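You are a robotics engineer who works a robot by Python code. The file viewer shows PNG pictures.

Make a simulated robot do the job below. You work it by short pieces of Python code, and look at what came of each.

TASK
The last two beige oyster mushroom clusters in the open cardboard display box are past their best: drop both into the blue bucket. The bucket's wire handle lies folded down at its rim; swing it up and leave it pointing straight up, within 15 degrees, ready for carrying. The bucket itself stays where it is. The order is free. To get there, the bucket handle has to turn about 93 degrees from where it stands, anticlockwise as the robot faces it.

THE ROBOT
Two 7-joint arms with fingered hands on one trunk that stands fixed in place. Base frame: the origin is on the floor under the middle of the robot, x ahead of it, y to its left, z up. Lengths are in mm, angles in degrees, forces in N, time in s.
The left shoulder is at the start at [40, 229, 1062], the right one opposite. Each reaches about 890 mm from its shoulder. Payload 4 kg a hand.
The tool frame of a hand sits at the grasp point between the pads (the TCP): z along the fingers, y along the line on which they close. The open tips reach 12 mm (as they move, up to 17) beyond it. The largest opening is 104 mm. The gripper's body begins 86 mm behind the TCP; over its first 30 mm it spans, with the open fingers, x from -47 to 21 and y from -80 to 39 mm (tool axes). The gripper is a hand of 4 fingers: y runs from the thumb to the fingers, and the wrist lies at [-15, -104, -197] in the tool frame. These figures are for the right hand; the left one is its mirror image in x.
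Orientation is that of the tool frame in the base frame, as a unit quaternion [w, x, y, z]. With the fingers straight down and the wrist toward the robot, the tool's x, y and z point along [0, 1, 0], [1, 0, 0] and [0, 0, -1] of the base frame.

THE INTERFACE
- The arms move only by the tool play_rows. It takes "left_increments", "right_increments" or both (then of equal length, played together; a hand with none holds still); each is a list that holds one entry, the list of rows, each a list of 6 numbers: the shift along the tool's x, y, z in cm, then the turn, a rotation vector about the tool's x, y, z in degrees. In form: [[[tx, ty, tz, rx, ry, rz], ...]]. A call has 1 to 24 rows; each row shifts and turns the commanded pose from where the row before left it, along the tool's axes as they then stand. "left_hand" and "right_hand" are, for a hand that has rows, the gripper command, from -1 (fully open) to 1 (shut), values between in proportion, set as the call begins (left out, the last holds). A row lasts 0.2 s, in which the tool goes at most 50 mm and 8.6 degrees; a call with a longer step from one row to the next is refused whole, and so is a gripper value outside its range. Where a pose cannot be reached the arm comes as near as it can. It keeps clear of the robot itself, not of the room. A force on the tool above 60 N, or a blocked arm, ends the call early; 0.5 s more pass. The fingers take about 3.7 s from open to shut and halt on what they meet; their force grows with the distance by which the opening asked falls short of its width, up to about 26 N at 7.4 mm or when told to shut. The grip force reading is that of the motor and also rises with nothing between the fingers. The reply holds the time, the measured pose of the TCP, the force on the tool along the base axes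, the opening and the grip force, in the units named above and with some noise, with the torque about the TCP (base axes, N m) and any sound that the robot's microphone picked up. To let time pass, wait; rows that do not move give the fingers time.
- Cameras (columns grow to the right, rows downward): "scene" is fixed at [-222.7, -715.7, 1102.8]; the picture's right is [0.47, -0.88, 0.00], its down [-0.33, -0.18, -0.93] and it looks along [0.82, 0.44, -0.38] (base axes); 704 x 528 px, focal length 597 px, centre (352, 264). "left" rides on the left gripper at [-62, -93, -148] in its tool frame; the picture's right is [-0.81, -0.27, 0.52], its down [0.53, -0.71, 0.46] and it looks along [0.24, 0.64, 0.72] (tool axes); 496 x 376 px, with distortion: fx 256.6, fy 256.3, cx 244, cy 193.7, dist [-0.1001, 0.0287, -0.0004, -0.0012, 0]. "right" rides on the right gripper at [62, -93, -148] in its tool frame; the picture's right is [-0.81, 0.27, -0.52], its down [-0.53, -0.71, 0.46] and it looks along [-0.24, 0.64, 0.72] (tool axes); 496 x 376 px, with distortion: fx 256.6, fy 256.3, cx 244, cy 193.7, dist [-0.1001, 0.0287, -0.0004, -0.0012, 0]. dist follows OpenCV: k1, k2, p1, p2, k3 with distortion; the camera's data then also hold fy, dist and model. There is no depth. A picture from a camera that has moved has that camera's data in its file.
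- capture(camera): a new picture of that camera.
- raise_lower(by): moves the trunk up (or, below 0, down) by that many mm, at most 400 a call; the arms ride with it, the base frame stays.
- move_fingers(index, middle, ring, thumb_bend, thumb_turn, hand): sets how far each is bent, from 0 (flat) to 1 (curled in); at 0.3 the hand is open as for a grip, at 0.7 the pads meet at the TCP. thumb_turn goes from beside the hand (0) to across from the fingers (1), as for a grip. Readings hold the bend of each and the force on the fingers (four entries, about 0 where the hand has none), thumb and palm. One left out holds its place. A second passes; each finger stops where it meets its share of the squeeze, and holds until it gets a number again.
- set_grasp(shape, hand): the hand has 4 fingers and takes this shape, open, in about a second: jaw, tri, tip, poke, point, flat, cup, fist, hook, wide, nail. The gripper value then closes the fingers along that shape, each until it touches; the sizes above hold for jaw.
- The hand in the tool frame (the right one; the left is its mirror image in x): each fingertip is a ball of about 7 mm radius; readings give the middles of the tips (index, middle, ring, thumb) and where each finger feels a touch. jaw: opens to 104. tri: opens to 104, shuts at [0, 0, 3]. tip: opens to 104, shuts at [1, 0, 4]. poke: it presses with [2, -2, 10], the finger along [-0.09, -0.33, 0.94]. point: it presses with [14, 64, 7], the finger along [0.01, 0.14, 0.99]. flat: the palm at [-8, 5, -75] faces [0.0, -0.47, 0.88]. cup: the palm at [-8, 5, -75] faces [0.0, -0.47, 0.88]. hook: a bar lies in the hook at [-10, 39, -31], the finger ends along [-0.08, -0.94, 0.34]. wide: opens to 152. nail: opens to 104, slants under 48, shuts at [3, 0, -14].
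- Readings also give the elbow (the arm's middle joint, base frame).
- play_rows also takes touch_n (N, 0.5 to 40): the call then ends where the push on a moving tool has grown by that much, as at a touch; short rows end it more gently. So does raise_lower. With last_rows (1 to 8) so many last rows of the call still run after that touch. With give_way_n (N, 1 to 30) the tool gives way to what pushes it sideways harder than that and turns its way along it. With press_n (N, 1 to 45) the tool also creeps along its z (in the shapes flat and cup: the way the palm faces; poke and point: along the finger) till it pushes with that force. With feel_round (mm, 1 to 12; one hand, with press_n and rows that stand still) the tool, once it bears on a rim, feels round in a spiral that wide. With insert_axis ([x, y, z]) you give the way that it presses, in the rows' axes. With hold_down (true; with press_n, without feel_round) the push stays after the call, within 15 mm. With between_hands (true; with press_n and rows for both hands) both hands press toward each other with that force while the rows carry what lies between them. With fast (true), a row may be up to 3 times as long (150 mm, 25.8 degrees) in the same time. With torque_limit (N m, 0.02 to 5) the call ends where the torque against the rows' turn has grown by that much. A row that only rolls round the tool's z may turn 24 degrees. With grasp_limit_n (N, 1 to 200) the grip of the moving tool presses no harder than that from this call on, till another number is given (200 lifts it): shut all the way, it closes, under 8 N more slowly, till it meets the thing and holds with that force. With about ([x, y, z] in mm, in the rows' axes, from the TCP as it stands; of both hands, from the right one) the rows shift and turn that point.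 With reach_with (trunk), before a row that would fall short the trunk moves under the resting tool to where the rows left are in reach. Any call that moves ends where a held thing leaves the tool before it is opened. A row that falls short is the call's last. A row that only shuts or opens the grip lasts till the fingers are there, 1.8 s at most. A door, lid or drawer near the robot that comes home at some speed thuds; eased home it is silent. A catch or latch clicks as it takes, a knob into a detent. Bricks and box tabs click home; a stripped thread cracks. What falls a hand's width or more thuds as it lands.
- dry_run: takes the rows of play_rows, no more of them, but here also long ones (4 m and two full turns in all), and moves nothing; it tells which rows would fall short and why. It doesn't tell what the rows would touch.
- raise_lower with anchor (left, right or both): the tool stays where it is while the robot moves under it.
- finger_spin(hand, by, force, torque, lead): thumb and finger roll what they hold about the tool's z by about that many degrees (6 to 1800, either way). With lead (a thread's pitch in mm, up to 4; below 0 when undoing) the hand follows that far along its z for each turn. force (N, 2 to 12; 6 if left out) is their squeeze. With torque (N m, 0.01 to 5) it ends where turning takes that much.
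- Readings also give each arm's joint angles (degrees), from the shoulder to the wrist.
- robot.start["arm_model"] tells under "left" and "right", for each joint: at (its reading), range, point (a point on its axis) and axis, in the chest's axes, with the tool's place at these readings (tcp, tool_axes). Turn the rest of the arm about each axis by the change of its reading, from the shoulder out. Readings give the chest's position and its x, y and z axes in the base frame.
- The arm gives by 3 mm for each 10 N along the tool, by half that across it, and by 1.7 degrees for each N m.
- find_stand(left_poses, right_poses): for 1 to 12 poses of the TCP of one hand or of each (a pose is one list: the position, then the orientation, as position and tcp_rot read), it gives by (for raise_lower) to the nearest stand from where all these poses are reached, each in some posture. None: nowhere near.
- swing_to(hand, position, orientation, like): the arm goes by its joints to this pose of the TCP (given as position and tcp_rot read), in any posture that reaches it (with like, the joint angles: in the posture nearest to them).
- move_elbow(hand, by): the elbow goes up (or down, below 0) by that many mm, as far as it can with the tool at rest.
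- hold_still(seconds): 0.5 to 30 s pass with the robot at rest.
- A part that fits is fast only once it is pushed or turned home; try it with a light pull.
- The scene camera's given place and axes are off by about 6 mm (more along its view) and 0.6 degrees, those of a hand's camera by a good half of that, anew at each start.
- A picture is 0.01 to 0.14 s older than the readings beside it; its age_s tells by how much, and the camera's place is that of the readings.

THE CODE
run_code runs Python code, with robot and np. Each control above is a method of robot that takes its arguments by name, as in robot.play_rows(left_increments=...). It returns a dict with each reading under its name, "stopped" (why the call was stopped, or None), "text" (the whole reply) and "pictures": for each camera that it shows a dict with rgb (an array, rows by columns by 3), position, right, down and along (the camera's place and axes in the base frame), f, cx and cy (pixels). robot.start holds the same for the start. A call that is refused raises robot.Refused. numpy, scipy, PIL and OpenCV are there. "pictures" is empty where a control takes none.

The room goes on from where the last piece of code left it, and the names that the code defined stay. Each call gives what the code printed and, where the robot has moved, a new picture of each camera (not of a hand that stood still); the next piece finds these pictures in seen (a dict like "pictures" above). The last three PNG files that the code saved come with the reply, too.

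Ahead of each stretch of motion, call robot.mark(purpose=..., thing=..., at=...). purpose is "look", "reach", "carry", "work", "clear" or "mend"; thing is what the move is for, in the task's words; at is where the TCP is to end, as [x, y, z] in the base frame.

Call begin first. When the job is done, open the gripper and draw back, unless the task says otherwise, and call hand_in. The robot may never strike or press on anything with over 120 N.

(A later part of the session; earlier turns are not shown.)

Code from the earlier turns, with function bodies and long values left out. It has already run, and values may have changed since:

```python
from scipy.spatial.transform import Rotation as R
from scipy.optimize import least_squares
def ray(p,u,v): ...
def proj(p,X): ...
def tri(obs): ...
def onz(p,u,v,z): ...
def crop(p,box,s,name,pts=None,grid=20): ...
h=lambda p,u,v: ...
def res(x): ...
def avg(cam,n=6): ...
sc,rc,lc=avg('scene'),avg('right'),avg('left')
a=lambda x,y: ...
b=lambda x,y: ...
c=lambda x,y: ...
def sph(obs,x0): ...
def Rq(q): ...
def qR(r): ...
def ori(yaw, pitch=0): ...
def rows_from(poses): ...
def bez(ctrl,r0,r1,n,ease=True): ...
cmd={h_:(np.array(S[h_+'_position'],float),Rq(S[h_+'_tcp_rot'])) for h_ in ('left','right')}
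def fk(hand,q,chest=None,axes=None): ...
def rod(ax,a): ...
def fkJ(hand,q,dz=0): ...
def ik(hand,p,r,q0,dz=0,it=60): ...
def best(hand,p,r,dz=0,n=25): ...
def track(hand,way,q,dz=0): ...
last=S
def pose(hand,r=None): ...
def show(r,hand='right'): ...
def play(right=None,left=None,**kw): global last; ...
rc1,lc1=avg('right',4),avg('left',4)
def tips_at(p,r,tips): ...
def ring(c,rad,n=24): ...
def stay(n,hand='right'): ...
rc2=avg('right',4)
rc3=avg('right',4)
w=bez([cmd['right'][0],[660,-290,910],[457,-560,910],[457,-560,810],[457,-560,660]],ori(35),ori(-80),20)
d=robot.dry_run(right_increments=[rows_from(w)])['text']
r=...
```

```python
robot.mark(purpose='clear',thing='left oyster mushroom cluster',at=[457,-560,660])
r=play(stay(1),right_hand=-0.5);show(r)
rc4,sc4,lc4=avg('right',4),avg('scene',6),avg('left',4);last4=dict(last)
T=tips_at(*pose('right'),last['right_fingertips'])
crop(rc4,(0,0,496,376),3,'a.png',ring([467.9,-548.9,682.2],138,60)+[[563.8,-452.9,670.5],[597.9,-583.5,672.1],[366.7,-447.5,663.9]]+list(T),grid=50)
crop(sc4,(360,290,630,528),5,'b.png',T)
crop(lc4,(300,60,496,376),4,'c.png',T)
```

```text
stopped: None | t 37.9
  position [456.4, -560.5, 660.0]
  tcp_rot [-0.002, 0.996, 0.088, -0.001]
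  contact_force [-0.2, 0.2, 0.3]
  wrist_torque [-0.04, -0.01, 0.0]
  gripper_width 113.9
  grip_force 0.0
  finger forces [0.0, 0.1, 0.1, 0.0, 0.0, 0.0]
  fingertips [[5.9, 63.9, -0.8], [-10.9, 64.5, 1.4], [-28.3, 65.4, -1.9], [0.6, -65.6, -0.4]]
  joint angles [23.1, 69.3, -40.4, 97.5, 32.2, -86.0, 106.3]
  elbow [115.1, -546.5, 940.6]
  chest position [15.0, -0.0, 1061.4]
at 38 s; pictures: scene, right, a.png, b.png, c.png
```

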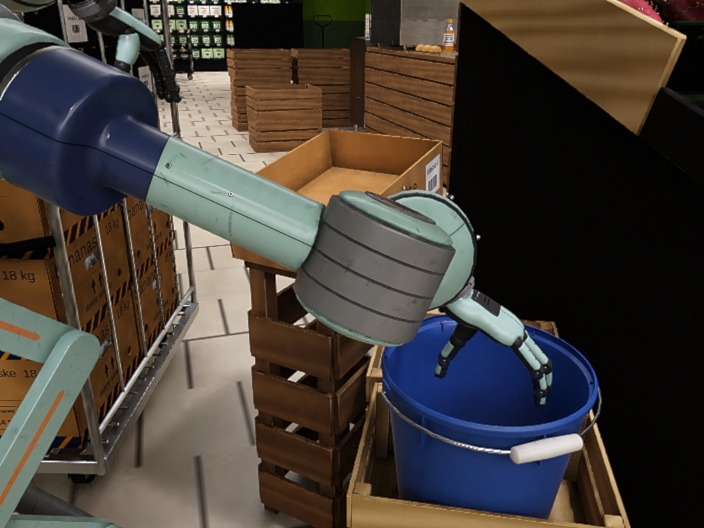

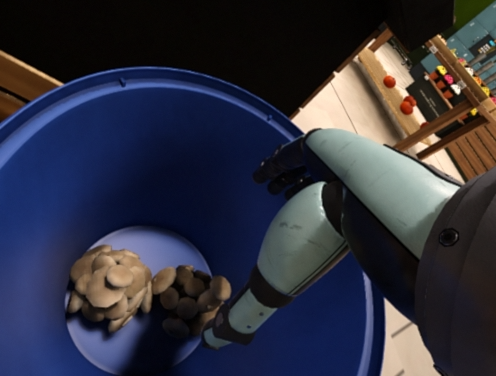

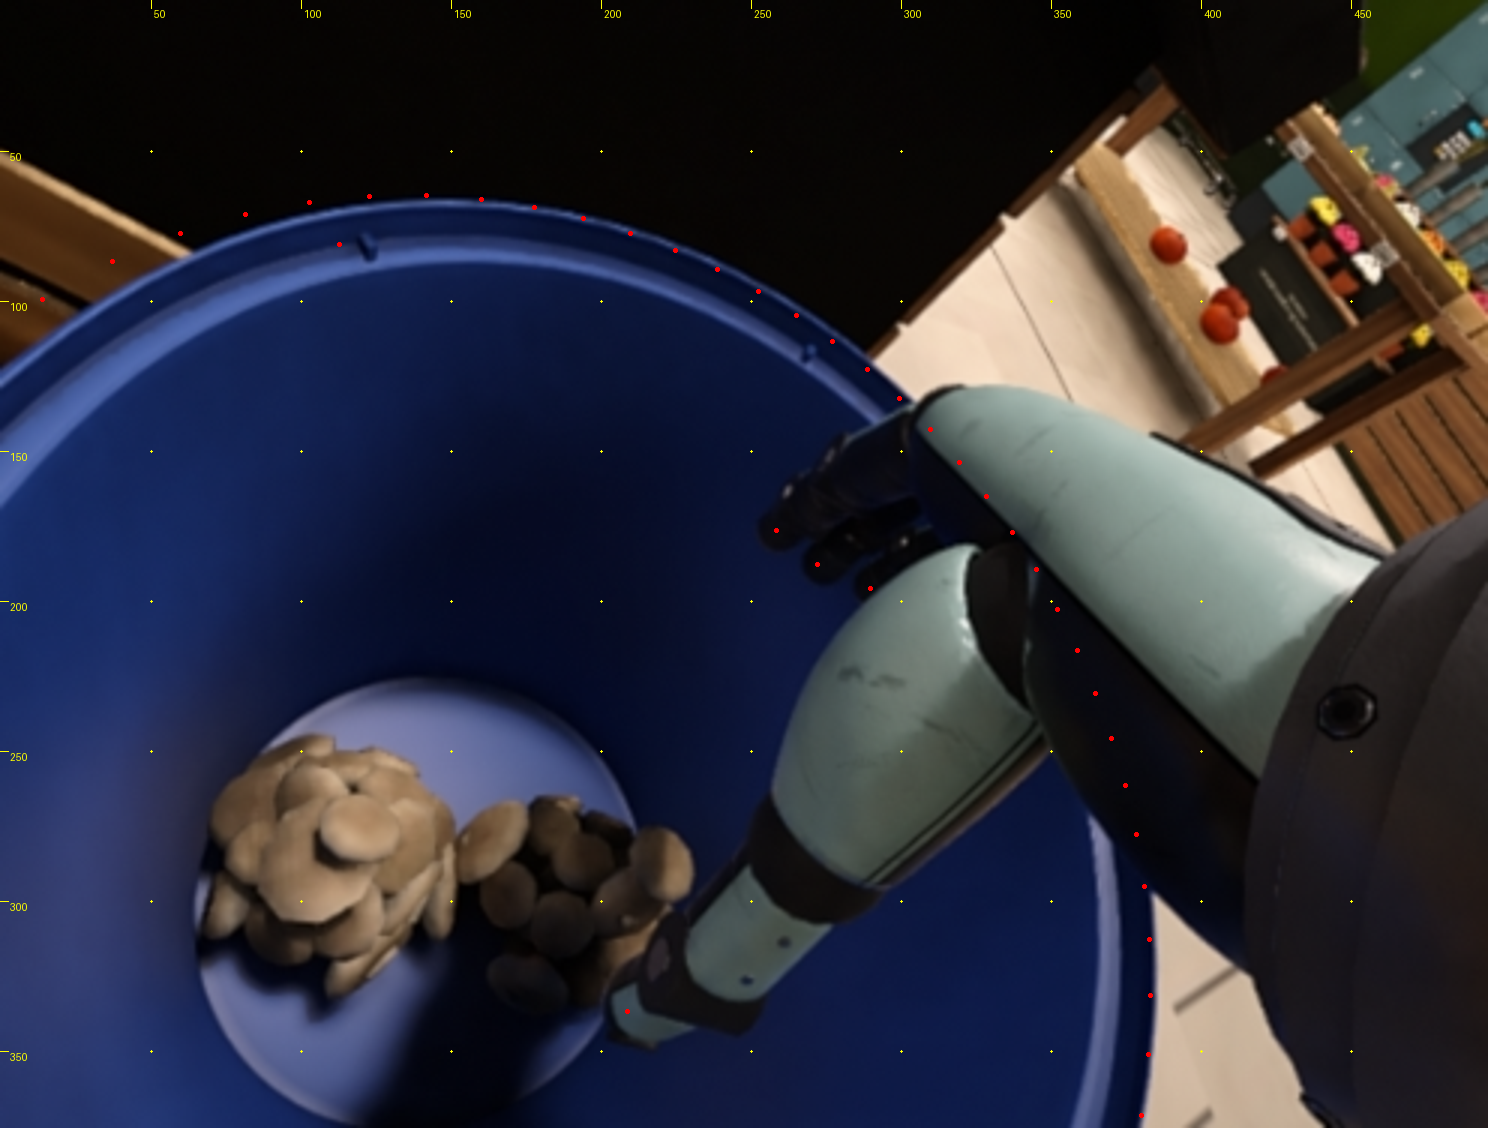

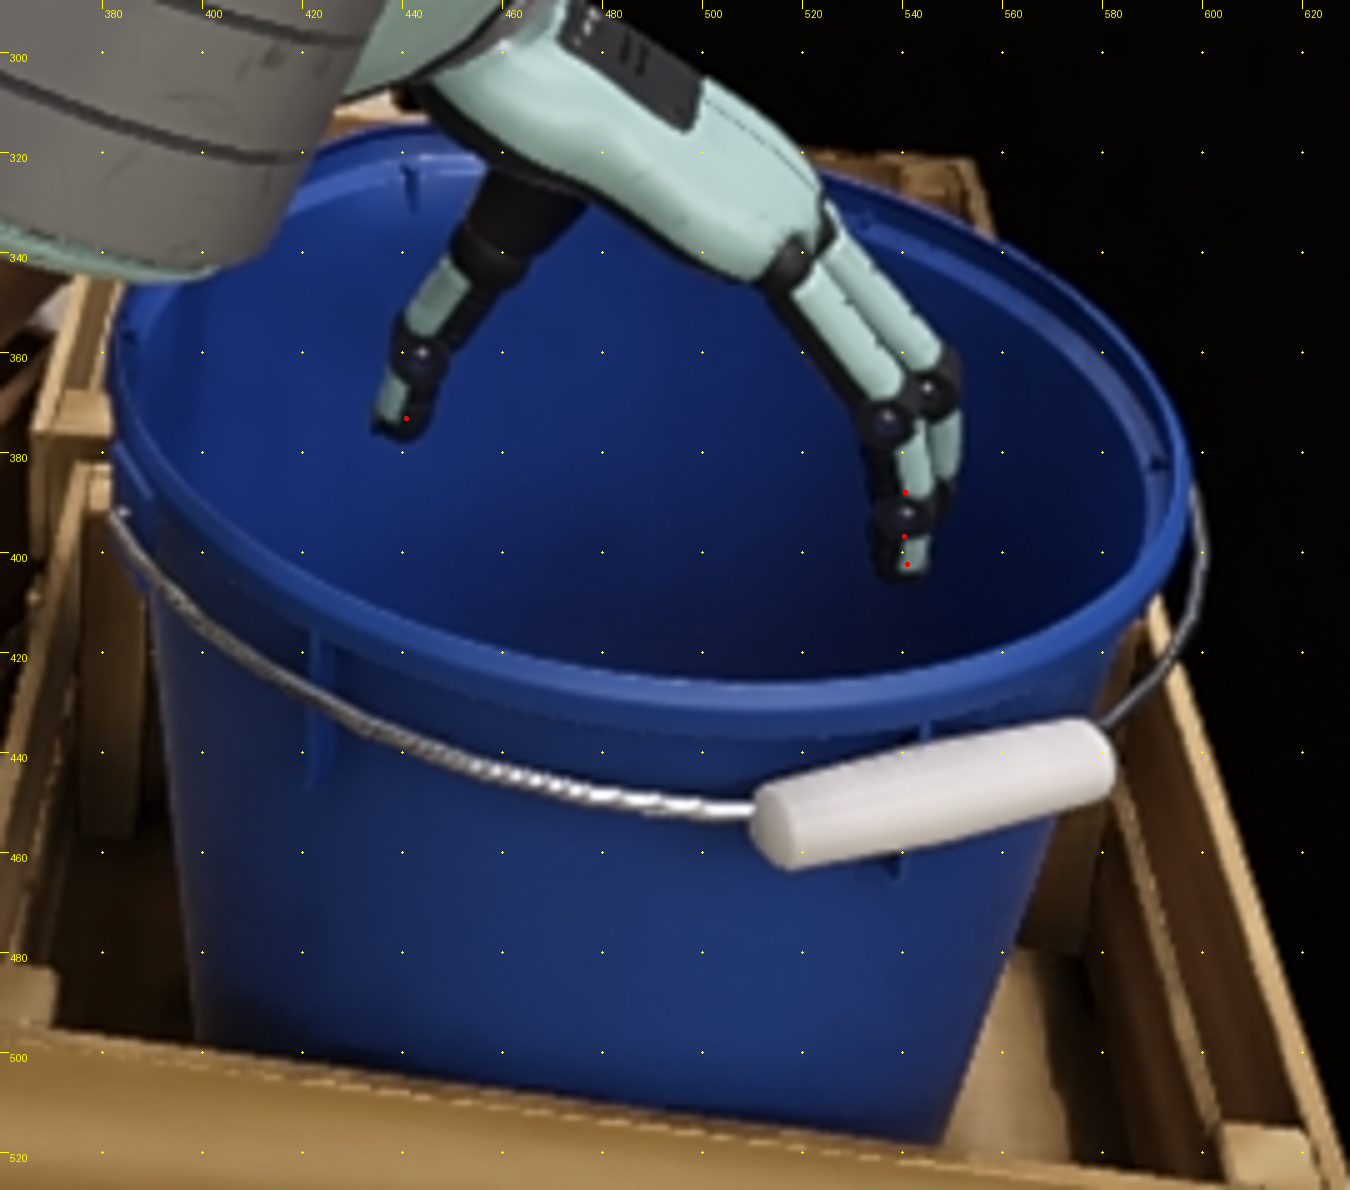

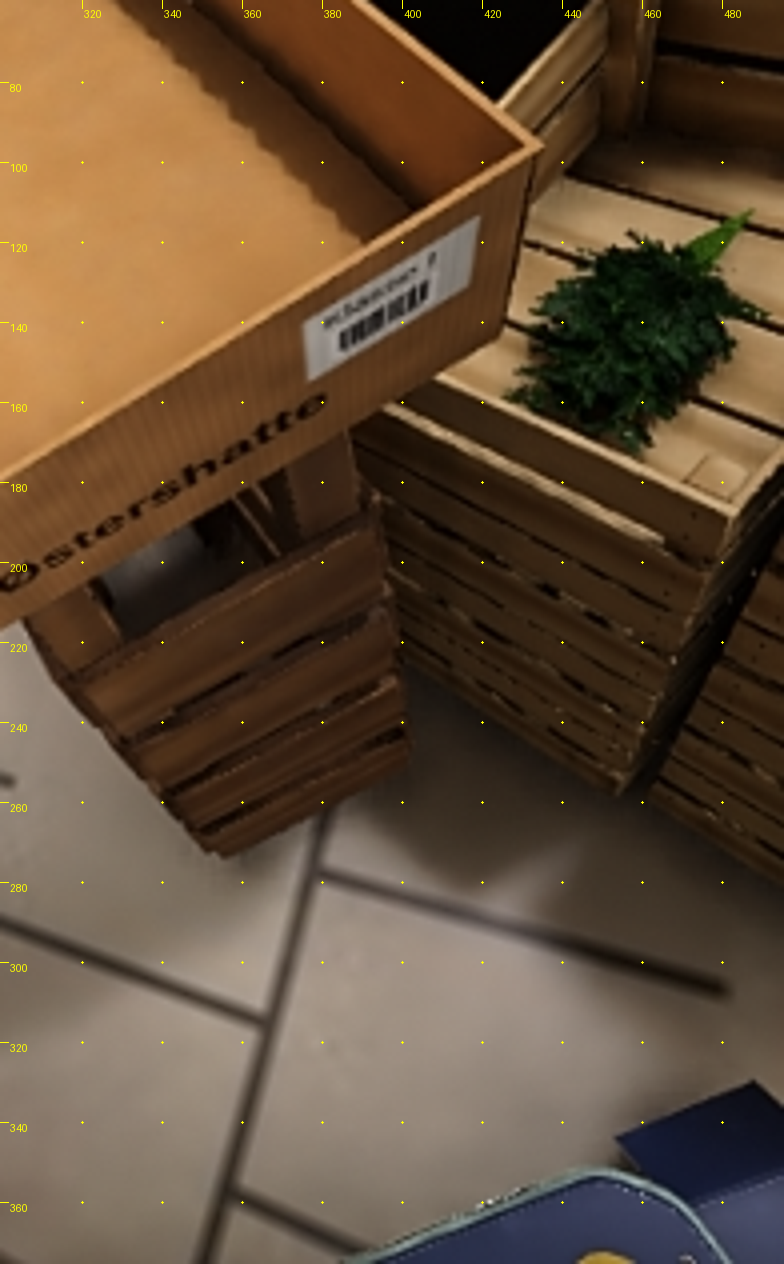

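```python
def adj(p,d):
    A=np.array([p['right'],p['down'],p['along']]).T;q=dict(p)
    q['position']=p['position']+A@d[:3];B=A@R.from_rotvec(d[3:],degrees=True).as_matrix()
    q['right'],q['down'],q['along']=B.T;return q
ua=lambda x,y:(360+x/5-.5,290+y/5-.5);uc=lambda x,y:(140+x/7-.5,180+y/7-.5);u3=lambda x,y:(x/3-.5,y/3-.5);u2=lambda x,y:(x/2-.25,y/2-.25)
T4=tips_at(*pose('right',last4),last4['right_fingertips'])
def unpack(x): return dict(zip(['cx','cy','phi','rm','zm','rs','zh','rp','Rg','hl','ang','sx','sy'],x[:13]))
def model(x,shift=False,ang=None):
    m=unpack(x);C=np.array([m['cx'],m['cy'],0])+(np.array([m['sx'],m['sy'],0]) if shift else 0)
    e=lambda t:np.array([np.cos(np.radians(m['phi']+t)),np.sin(np.radians(m['phi']+t)),0]);Z=np.array([0,0,1.])
    M={t:C+(m['rs'] if t==0 else m['rm'])*e(t)+m['zm']*Z for t in (0,60,-60,-120,180)}
    M['H']=C+m['zh']*Z;M['pl']=M['H']+m['rp']*e(90);M['pr']=M['H']-m['rp']*e(90)
    an=np.radians(m['ang'] if ang is None else ang);M['g']=M['H']+m['Rg']*(np.cos(an)*e(180)+np.sin(an)*Z)
    M['gl']=M['g']+m['hl']*e(90);M['gr']=M['g']-m['hl']*e(90);return M
OBS=[('s',sc,0,0,ua(408,172)),('s',sc,0,-60,ua(863,217)),('s',sc,0,-120,ua(1158,462)),('s',sc,0,60,ua(129,334)),('s',sc,0,'pl',ua(116,510)),('s',sc,0,'gl',ua(770,822)),('s',sc,0,'gr',ua(1093,752)),
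('s',sc4,1,0,ua(408,175)),('s',sc4,1,-120,ua(1158,465)),('s',sc4,1,60,ua(129,337)),('s',sc4,1,'pl',ua(116,513)),('s',sc4,1,'gl',ua(771,827)),('s',sc4,1,'gr',ua(1094,757)),
('r',rc,0,0,uc(512,197)),('r',rc,0,-60,uc(852,312)),('r',rc,0,180,uc(838,1010)),('r',rc,0,'pl',uc(229,745)),('r',rc,0,'gl',uc(722,1112)),('r',rc,0,'gr',uc(932,987)),
('r',rc2,0,60,u3(277,362)),('r',rc2,0,0,u3(748,352)),('r',rc2,0,-120,u3(1157,1087)),('r',rc4,1,-60,u3(368,247)),('r',rc4,1,-120,u3(808,353))]
FIX=[('s',sc4,T4[3],ua(403,420)),('s',sc4,T4[2],ua(900,560)),('r',rc4,T4[0],u3(778,529)),('r',rc4,T4[1],u3(824,565))]
TIE=[[('s',sc,u2(442,387)),('r',rc,u2(79,32)),('r',rc1,(100+140/6-.5,60+84/6-.5)),('r',rc3,(80+110/4-.5,130+240/4-.5))],
     [('s',sc,(245+29.8-.5,165+32.6-.5)),('r',rc,(60+39.5-.5,10+31.8-.5)),('r',rc1,(100+462/6-.5,60+545/6-.5)),('r',rc3,(80+456/4-.5,130+592/4-.5))]]
def res(x):
    D={'s':x[13:19],'r':x[19:25]};M=[model(x,0),model(x,1)];out=[]
    for k,p,s,n,uv in OBS: out+=list((proj(adj(p,D[k]),M[s][n])[0]-uv)/.8)
    for k,p,X,uv in FIX: out+=list((proj(adj(p,D[k]),X)[0]-uv)/1.)
    for i,t in enumerate(TIE):
        for k,p,uv in t: out+=list((proj(adj(p,D[k]),x[25+3*i:28+3*i])[0]-uv)/.8)
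    out+=list(D['s']/[4,4,6,.4,.4,.4])+list(D['r']/[2,2,3,.25,.25,.25])+[(x[10]+3)/1.,x[11]/2,x[12]/2]
    return np.array(out)
x0=np.r_[468,-549,45,133,671,136,664,143,146,43,-3,0,0,np.zeros(12),623,13,803,674,-71,794]
F=least_squares(res,x0);print({k:round(float(v),1) for k,v in unpack(F.x).items()});print(F.x[13:25]);print(F.fun)
M=model(F.x,1);print({k:M[k] for k in ('H','g','gl','gr','pl','pr')})
```

```text
{'cx': 467.0, 'cy': -551.3, 'phi': 45.0, 'rm': 135.0, 'zm': 672.3, 'rs': 135.1, 'zh': 664.7, 'rp': 144.9, 'Rg': 146.6, 'hl': 42.2, 'ang': -2.9, 'sx': -1.4, 'sy': -0.7}
[ 0.1  0.5 -3.8  0.1  0.1 -0.1 -2.2 -0.2 -2.6 -0.2  0.2  0.1]
[ 0.7 -0.3  0.4  0.6 -0.4 -0.3 -0.   0.7 -0.1 -0.1  0.   0.  -0.  -0.2  0.8 -0.5  0.1 -0.2 -0.   0.6 -0.1  0.1  0.1 -0.   0.2 -0.4  1.2  0.   0.5
 -0.2  0.4 -0.2  0.4  0.4 -0.5  0.6 -1.3  0.3 -0.8  0.1  1.1 -0.5 -0.  -0.4 -0.3  0.  -0.4  1.  -0.9 -0.3 -0.7  0.7  0.8 -0.  -0.9 -0.9 -0.3 -0.5
 -0.7  0.1  0.8  0.1 -0.3  0.5 -0.1  0.1  1.2  0.1 -0.3 -0.2 -0.1 -0.2  0.   0.1 -0.6  0.2  0.2 -0.3 -1.1 -0.1 -0.9 -0.8  0.8  0.2  0.1 -0.7 -0.3]
{'H': array([ 465.6, -552. ,  664.7]), 'g': array([ 362.1, -655.5,  657.3]), 'gl': array([ 332.2, -625.7,  657.3]), 'gr': array([ 391.9, -685.3,  657.3]), 'pl': array([ 363.1, -449.6,  664.7]), 'pr': array([ 568. , -654.4,  664.7])}
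at 38 s; pictures: none, as the robot has not moved
```

```python
H=M['H'].copy();eo=np.array([-1,-1,0])/2**.5;ea=np.array([1,-1,0])/2**.5;Z=np.array([0,0,1.]);RG=146.6
def at(rho,z,lat=8): return np.array([H[0],H[1],z])+rho*eo+lat*ea
rH=ori(-135,-60);print(rH.as_matrix().T.round(2).tolist())
pre=at(168,677)
w=bez([cmd['right'][0],[457,-560,790],at(200,810),pre],cmd['right'][1],rH,14)
for i,(p,r_) in enumerate(w):
    s=max(37.5,65-3.5*i)
    T=tips_at(p,r_,[[6,s,5],[-28,s,1],[0,-s,4]])
    print(i,p,'rho',np.linalg.norm(T[:,:2]-H[:2],axis=1),'z',T[:,2])
rows=np.array(rows_from(w));print(np.linalg.norm(rows[:,:3],axis=1).max(),np.linalg.norm(rows[:,3:],axis=1).max())
print(robot.dry_run(right_increments=[rows_from(w+[(at(131,670),rH),(at(104,768),rH),(at(0,811),ori(-135,-15))])])['text'])
```

```text
[[0.71, -0.71, -0.0], [-0.35, -0.35, -0.87], [0.61, 0.61, -0.5]]
0 [ 457. -560.  660.] rho [71.5 80.8 59.4] z [655. 659. 656.]
1 [ 456.7 -560.3  670.8] rho [68.4 78.2 55.5] z [663.7 667.1 669. ]
2 [ 455.2 -562.   686. ] rho [66.5 77.3 50.4] z [676.1 678.7 687.1]
3 [ 451.4 -566.2  704.3] rho [67.2 79.4 43.4] z [691.3 693.  708.8]
4 [ 444.3 -573.9  723.8] rho [72.4 86.2 34.9] z [707.6 708.4 731.8]
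5 [ 433.4 -585.9  742.1] rho [83.3 98.3 30.4] z [723.  722.9 753.4]
6 [ 419.  -601.7  756.8] rho [100.  115.3  40.5] z [735.1 734.5 771.1]
7 [ 402.1 -620.3  765.8] rho [120.8 135.4  63.3] z [742.2 741.2 782.4]
8 [ 384.2 -640.   767.1] rho [143.7 157.   90.9] z [742.1 741.  785.6]
9 [ 367.7 -658.2  759.2] rho [166.9 178.2 115.7] z [731.5 730.6 780.8]
10 [ 356.1 -671.4  742.4] rho [182.8 192.2 134.3] z [712.5 712.1 766.8]
11 [ 350.7 -677.6  721.9] rho [189.3 196.8 143.9] z [690.1 690.3 748.5]
12 [ 349.8 -678.9  702.9] rho [189.2 195.2 147. ] z [669.6 670.5 731.2]
13 [ 350.9 -677.9  687.6] rho [186.2 191.  147. ] z [653.3 654.8 717.2]
14 [ 352.4 -676.4  677. ] rho [183. 187. 146.] z [642.  644.  707.5]
2.668576221858222 7.358431350030022
every row is in reach
right fingertips at the last pose, as now bent (base frame): [[431.0, -606.0, 795.0], [419.0, -593.0, 794.0], [405.0, -583.0, 796.0], [514.0, -514.0, 829.0]]
at 38 s; pictures: scene
```

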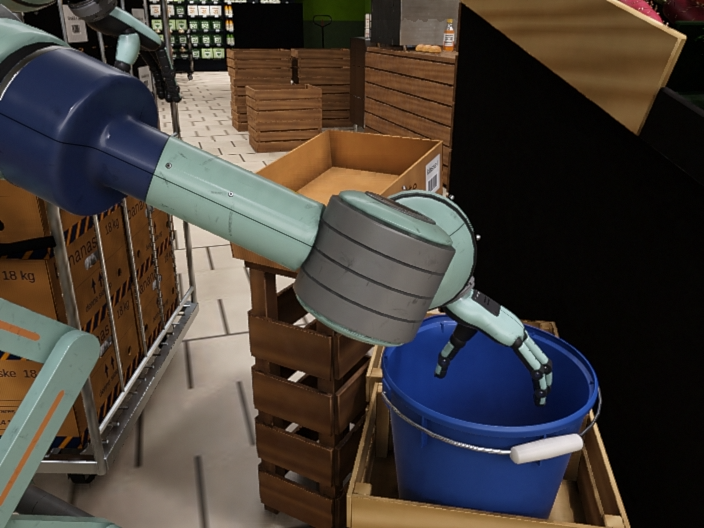

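```python
robot.mark(purpose='reach',thing='bucket handle',at=[float(v) for v in at(132,672)])
r=play(w,right_hand=0.2);show(r)
rc5,sc5=avg('right',4),avg('scene',4);last5=dict(last)
T=tips_at(*pose('right'),last['right_fingertips']);print((T-H)@eo,T[:,2])
P=ring([H[0],H[1],683],138,90)+[M['gl'],M['g'],M['gr'],M['pl'],M['pr']]+list(T)
crop(rc5,(0,0,496,376),3,'a.png',P,grid=50);crop(sc5,(380,290,680,528),4,'b.png',P)
```

```text
stopped: None | t 41.3
  position [353.4, -676.5, 676.5]
  tcp_rot [-0.461, 0.801, -0.332, 0.191]
  contact_force [0.2, -0.1, -0.6]
  wrist_torque [0.01, 0.02, -0.02]
  gripper_width 61.2
  grip_force 0.2
  finger forces [0.1, 0.0, 0.0, 0.1, 0.0, 0.0]
  fingertips [[5.4, 36.4, 4.1], [-11.5, 38.6, 4.1], [-28.7, 38.2, -0.3], [0.5, -37.9, 3.4]]
  joint angles [15.5, 92.4, -60.3, 64.0, 145.7, -51.9, 79.7]
  elbow [56.0, -573.0, 1054.2]
  chest position [13.9, -1.1, 1060.7]
[182.1 183.2 186.8 145.4] [643.  641.1 643.6 707.6]
at 41 s; pictures: scene, right, a.png, b.png
```

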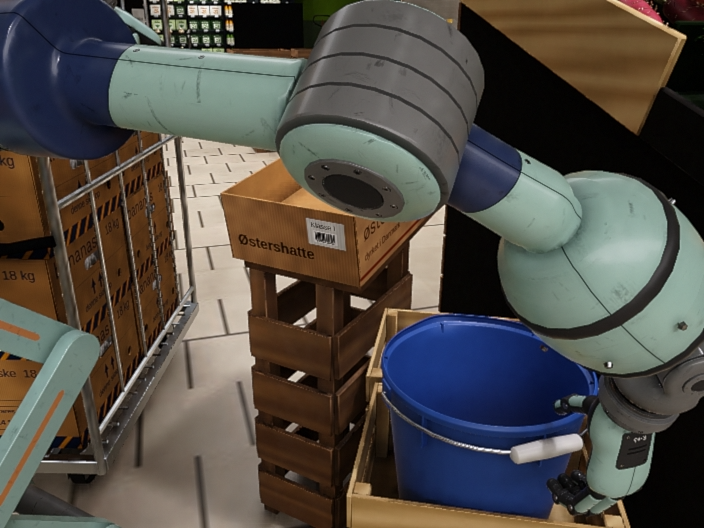

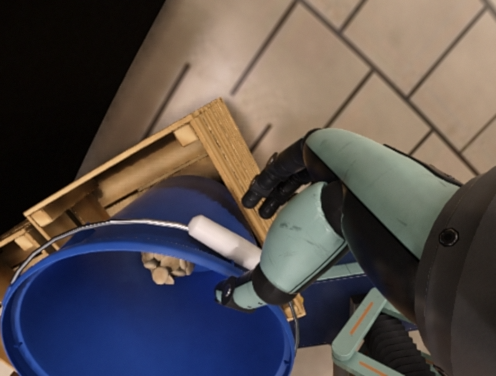

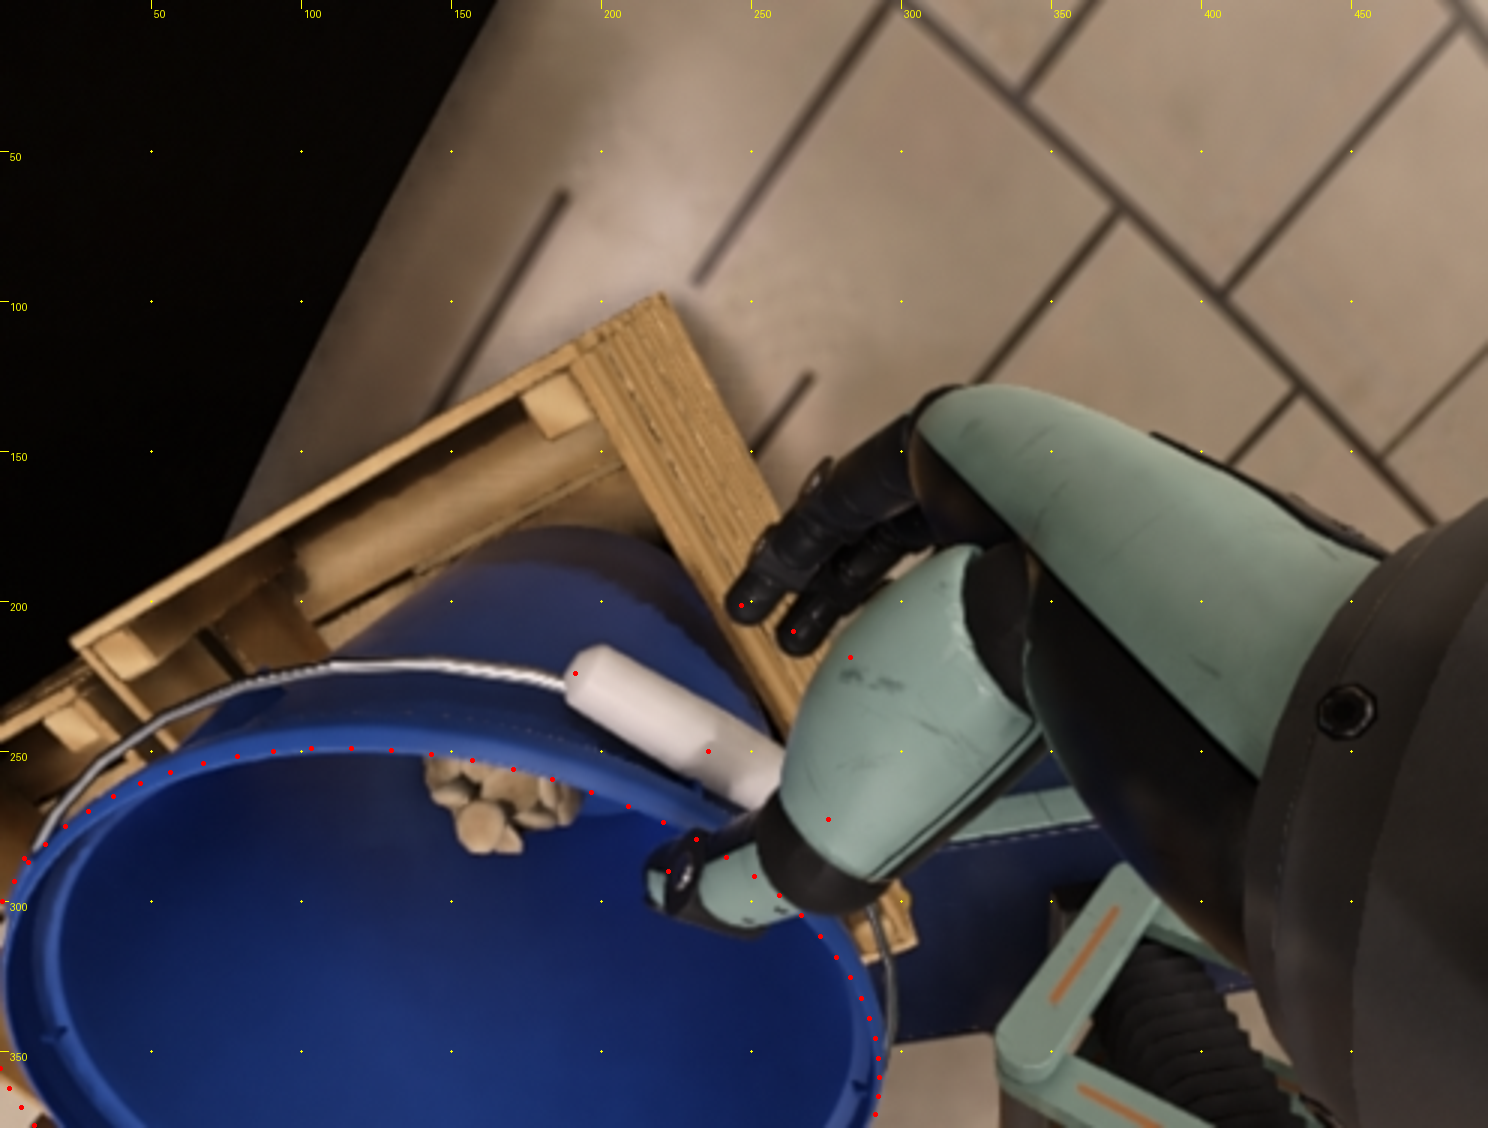

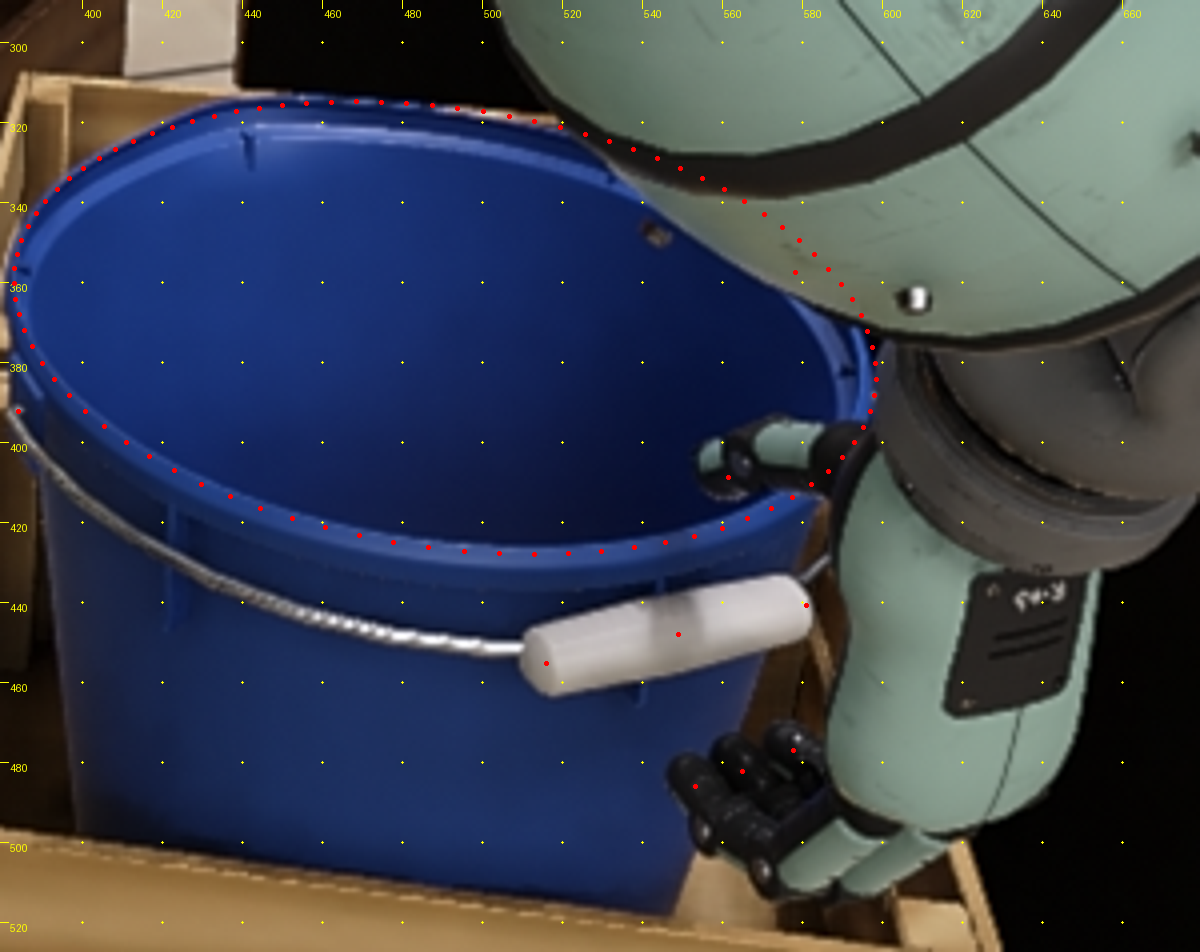

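```python
w=bez([cmd['right'][0],at(160,670),at(129,670)],rH,rH,5)
r=play(w);show(r)
T=tips_at(*pose('right'),last['right_fingertips']);print((T-H)@eo,T[:,2])
crop(avg('right',2),(120,120,360,340),5,'a.png',grid=0);crop(avg('scene',2),(440,330,660,528),5,'b.png',grid=20)
```

```text
stopped: None | t 42.7
  position [379.4, -648.9, 670.1]
  tcp_rot [-0.461, 0.801, -0.332, 0.191]
  contact_force [-0.7, 0.0, -0.7]
  wrist_torque [0.02, 0.0, -0.03]
  gripper_width 61.2
  grip_force 0.1
  finger forces [0.1, 0.1, 0.0, 0.0, 0.1, 0.0]
  fingertips [[5.4, 36.4, 4.1], [-11.5, 38.6, 4.1], [-28.7, 38.2, -0.3], [0.5, -37.9, 3.4]]
  joint angles [17.1, 90.9, -58.0, 68.5, 138.3, -49.4, 87.6]
  elbow [60.2, -571.9, 1046.7]
  chest position [14.0, -1.2, 1060.7]
[144.2 145.3 148.9 107.5] [636.6 634.7 637.2 701.2]
at 43 s; pictures: scene, right, a.png, b.png
```

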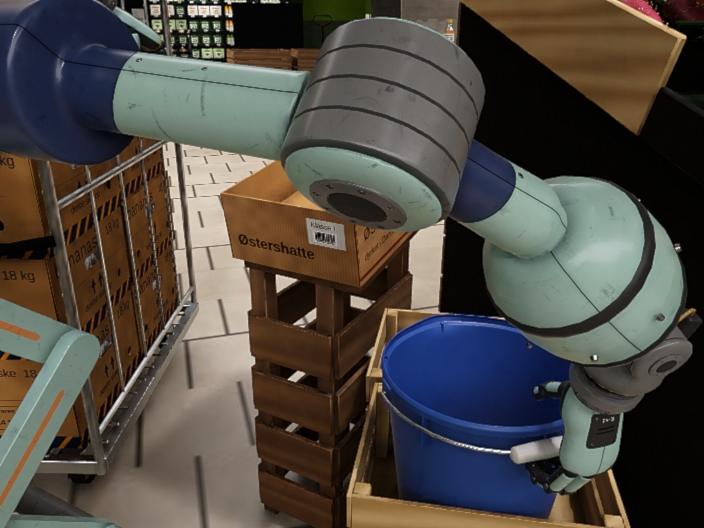

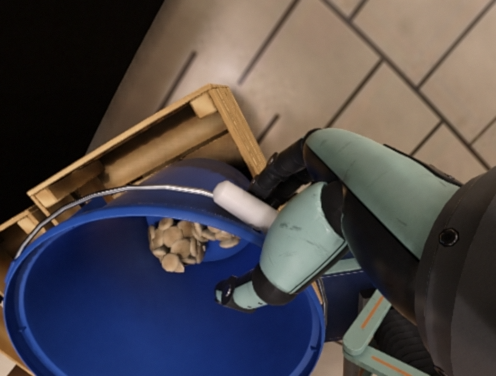

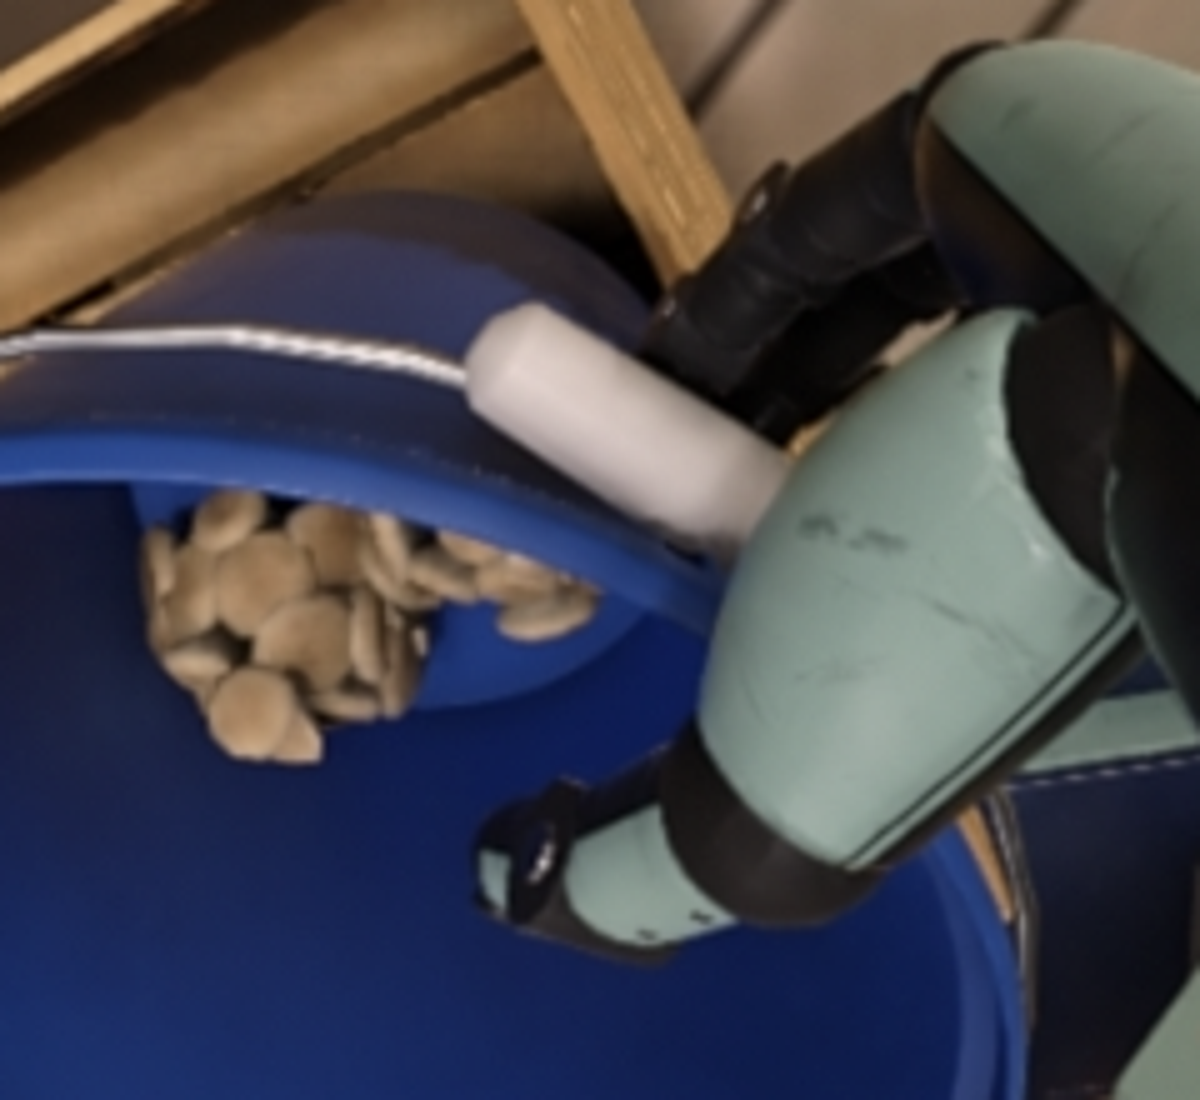

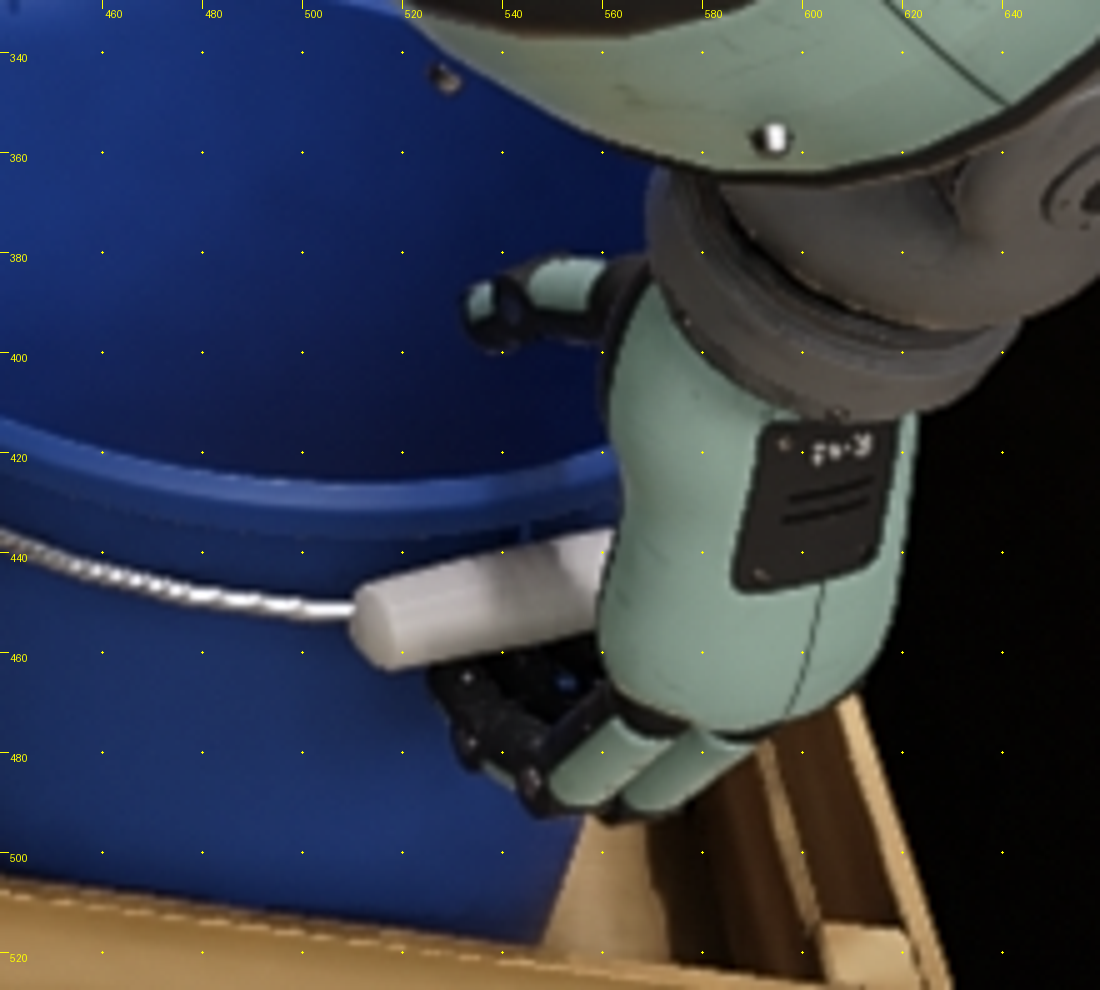

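```python
def ballpose(beta,rb,pit):
    r_=ori(-135,-pit);B=at(rb*np.cos(np.radians(beta)),H[2]+rb*np.sin(np.radians(beta)))
    return (B-r_.apply([0,37.5,4.1]),r_)
w=[cmd['right']]+[ballpose(*q) for q in [(-9,148.5,60),(-6,150,60),(-3,151,60),(0,151,60),(3,151.3,60),(6,151.8,60),(9,152,60),(12,151.5,60),(15.5,150,59.5),(19,148.5,58.5),(23,147,57.5),(27,146.5,56),(30,146,55)]]
d=robot.dry_run(right_increments=[rows_from(w)])['text'];print(d)
robot.mark(purpose='work',thing='bucket handle',at=[float(v) for v in at(0,H[2]+RG)])
r=play(w);show(r)
T=tips_at(*pose('right'),last['right_fingertips']);print((T-H)@eo,T[:,2])
rc6,sc6=adj(avg('right',3),F.x[19:25]),adj(avg('scene',3),F.x[13:19])
M6=model(F.x,1,37);P=ring([H[0],H[1],683],138,90)+[M6[k] for k in ('gl','g','gr','pl','pr')]+list(T)
crop(rc6,(0,0,496,376),3,'a.png',P,grid=50);crop(sc6,(360,260,660,528),4,'b.png',P)
```

```text
every row is in reach
right fingertips at the last pose, as now bent (base frame): [[385.0, -651.0, 738.0], [373.0, -639.0, 738.0], [358.0, -630.0, 740.0], [411.0, -617.0, 801.0]]
stopped: None | t 46.4
  position [392.9, -632.2, 771.7]
  tcp_rot [-0.426, 0.819, -0.341, 0.177]
  contact_force [-0.6, -0.1, -0.2]
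  wrist_torque [0.0, -0.02, 0.02]
  gripper_width 61.4
  grip_force 0.1
  finger forces [0.1, 0.3, 0.0, 0.0, 0.1, 0.0]
  fingertips [[6.6, 37.8, 3.3], [-11.5, 38.6, 4.1], [-28.7, 38.2, -0.3], [0.5, -37.9, 3.4]]
  joint angles [18.8, 102.3, -50.4, 81.9, 128.3, -54.9, 104.4]
  elbow [41.7, -568.7, 1116.5]
  right_touch [None, [-11.0, 30.4, 4.8], None, None]
  chest position [14.0, -1.3, 1060.7]
[127.1 126.9 130.2  83.6] [738.9 737.8 740.6 800.8]
at 46 s; pictures: scene, right, a.png, b.png
```

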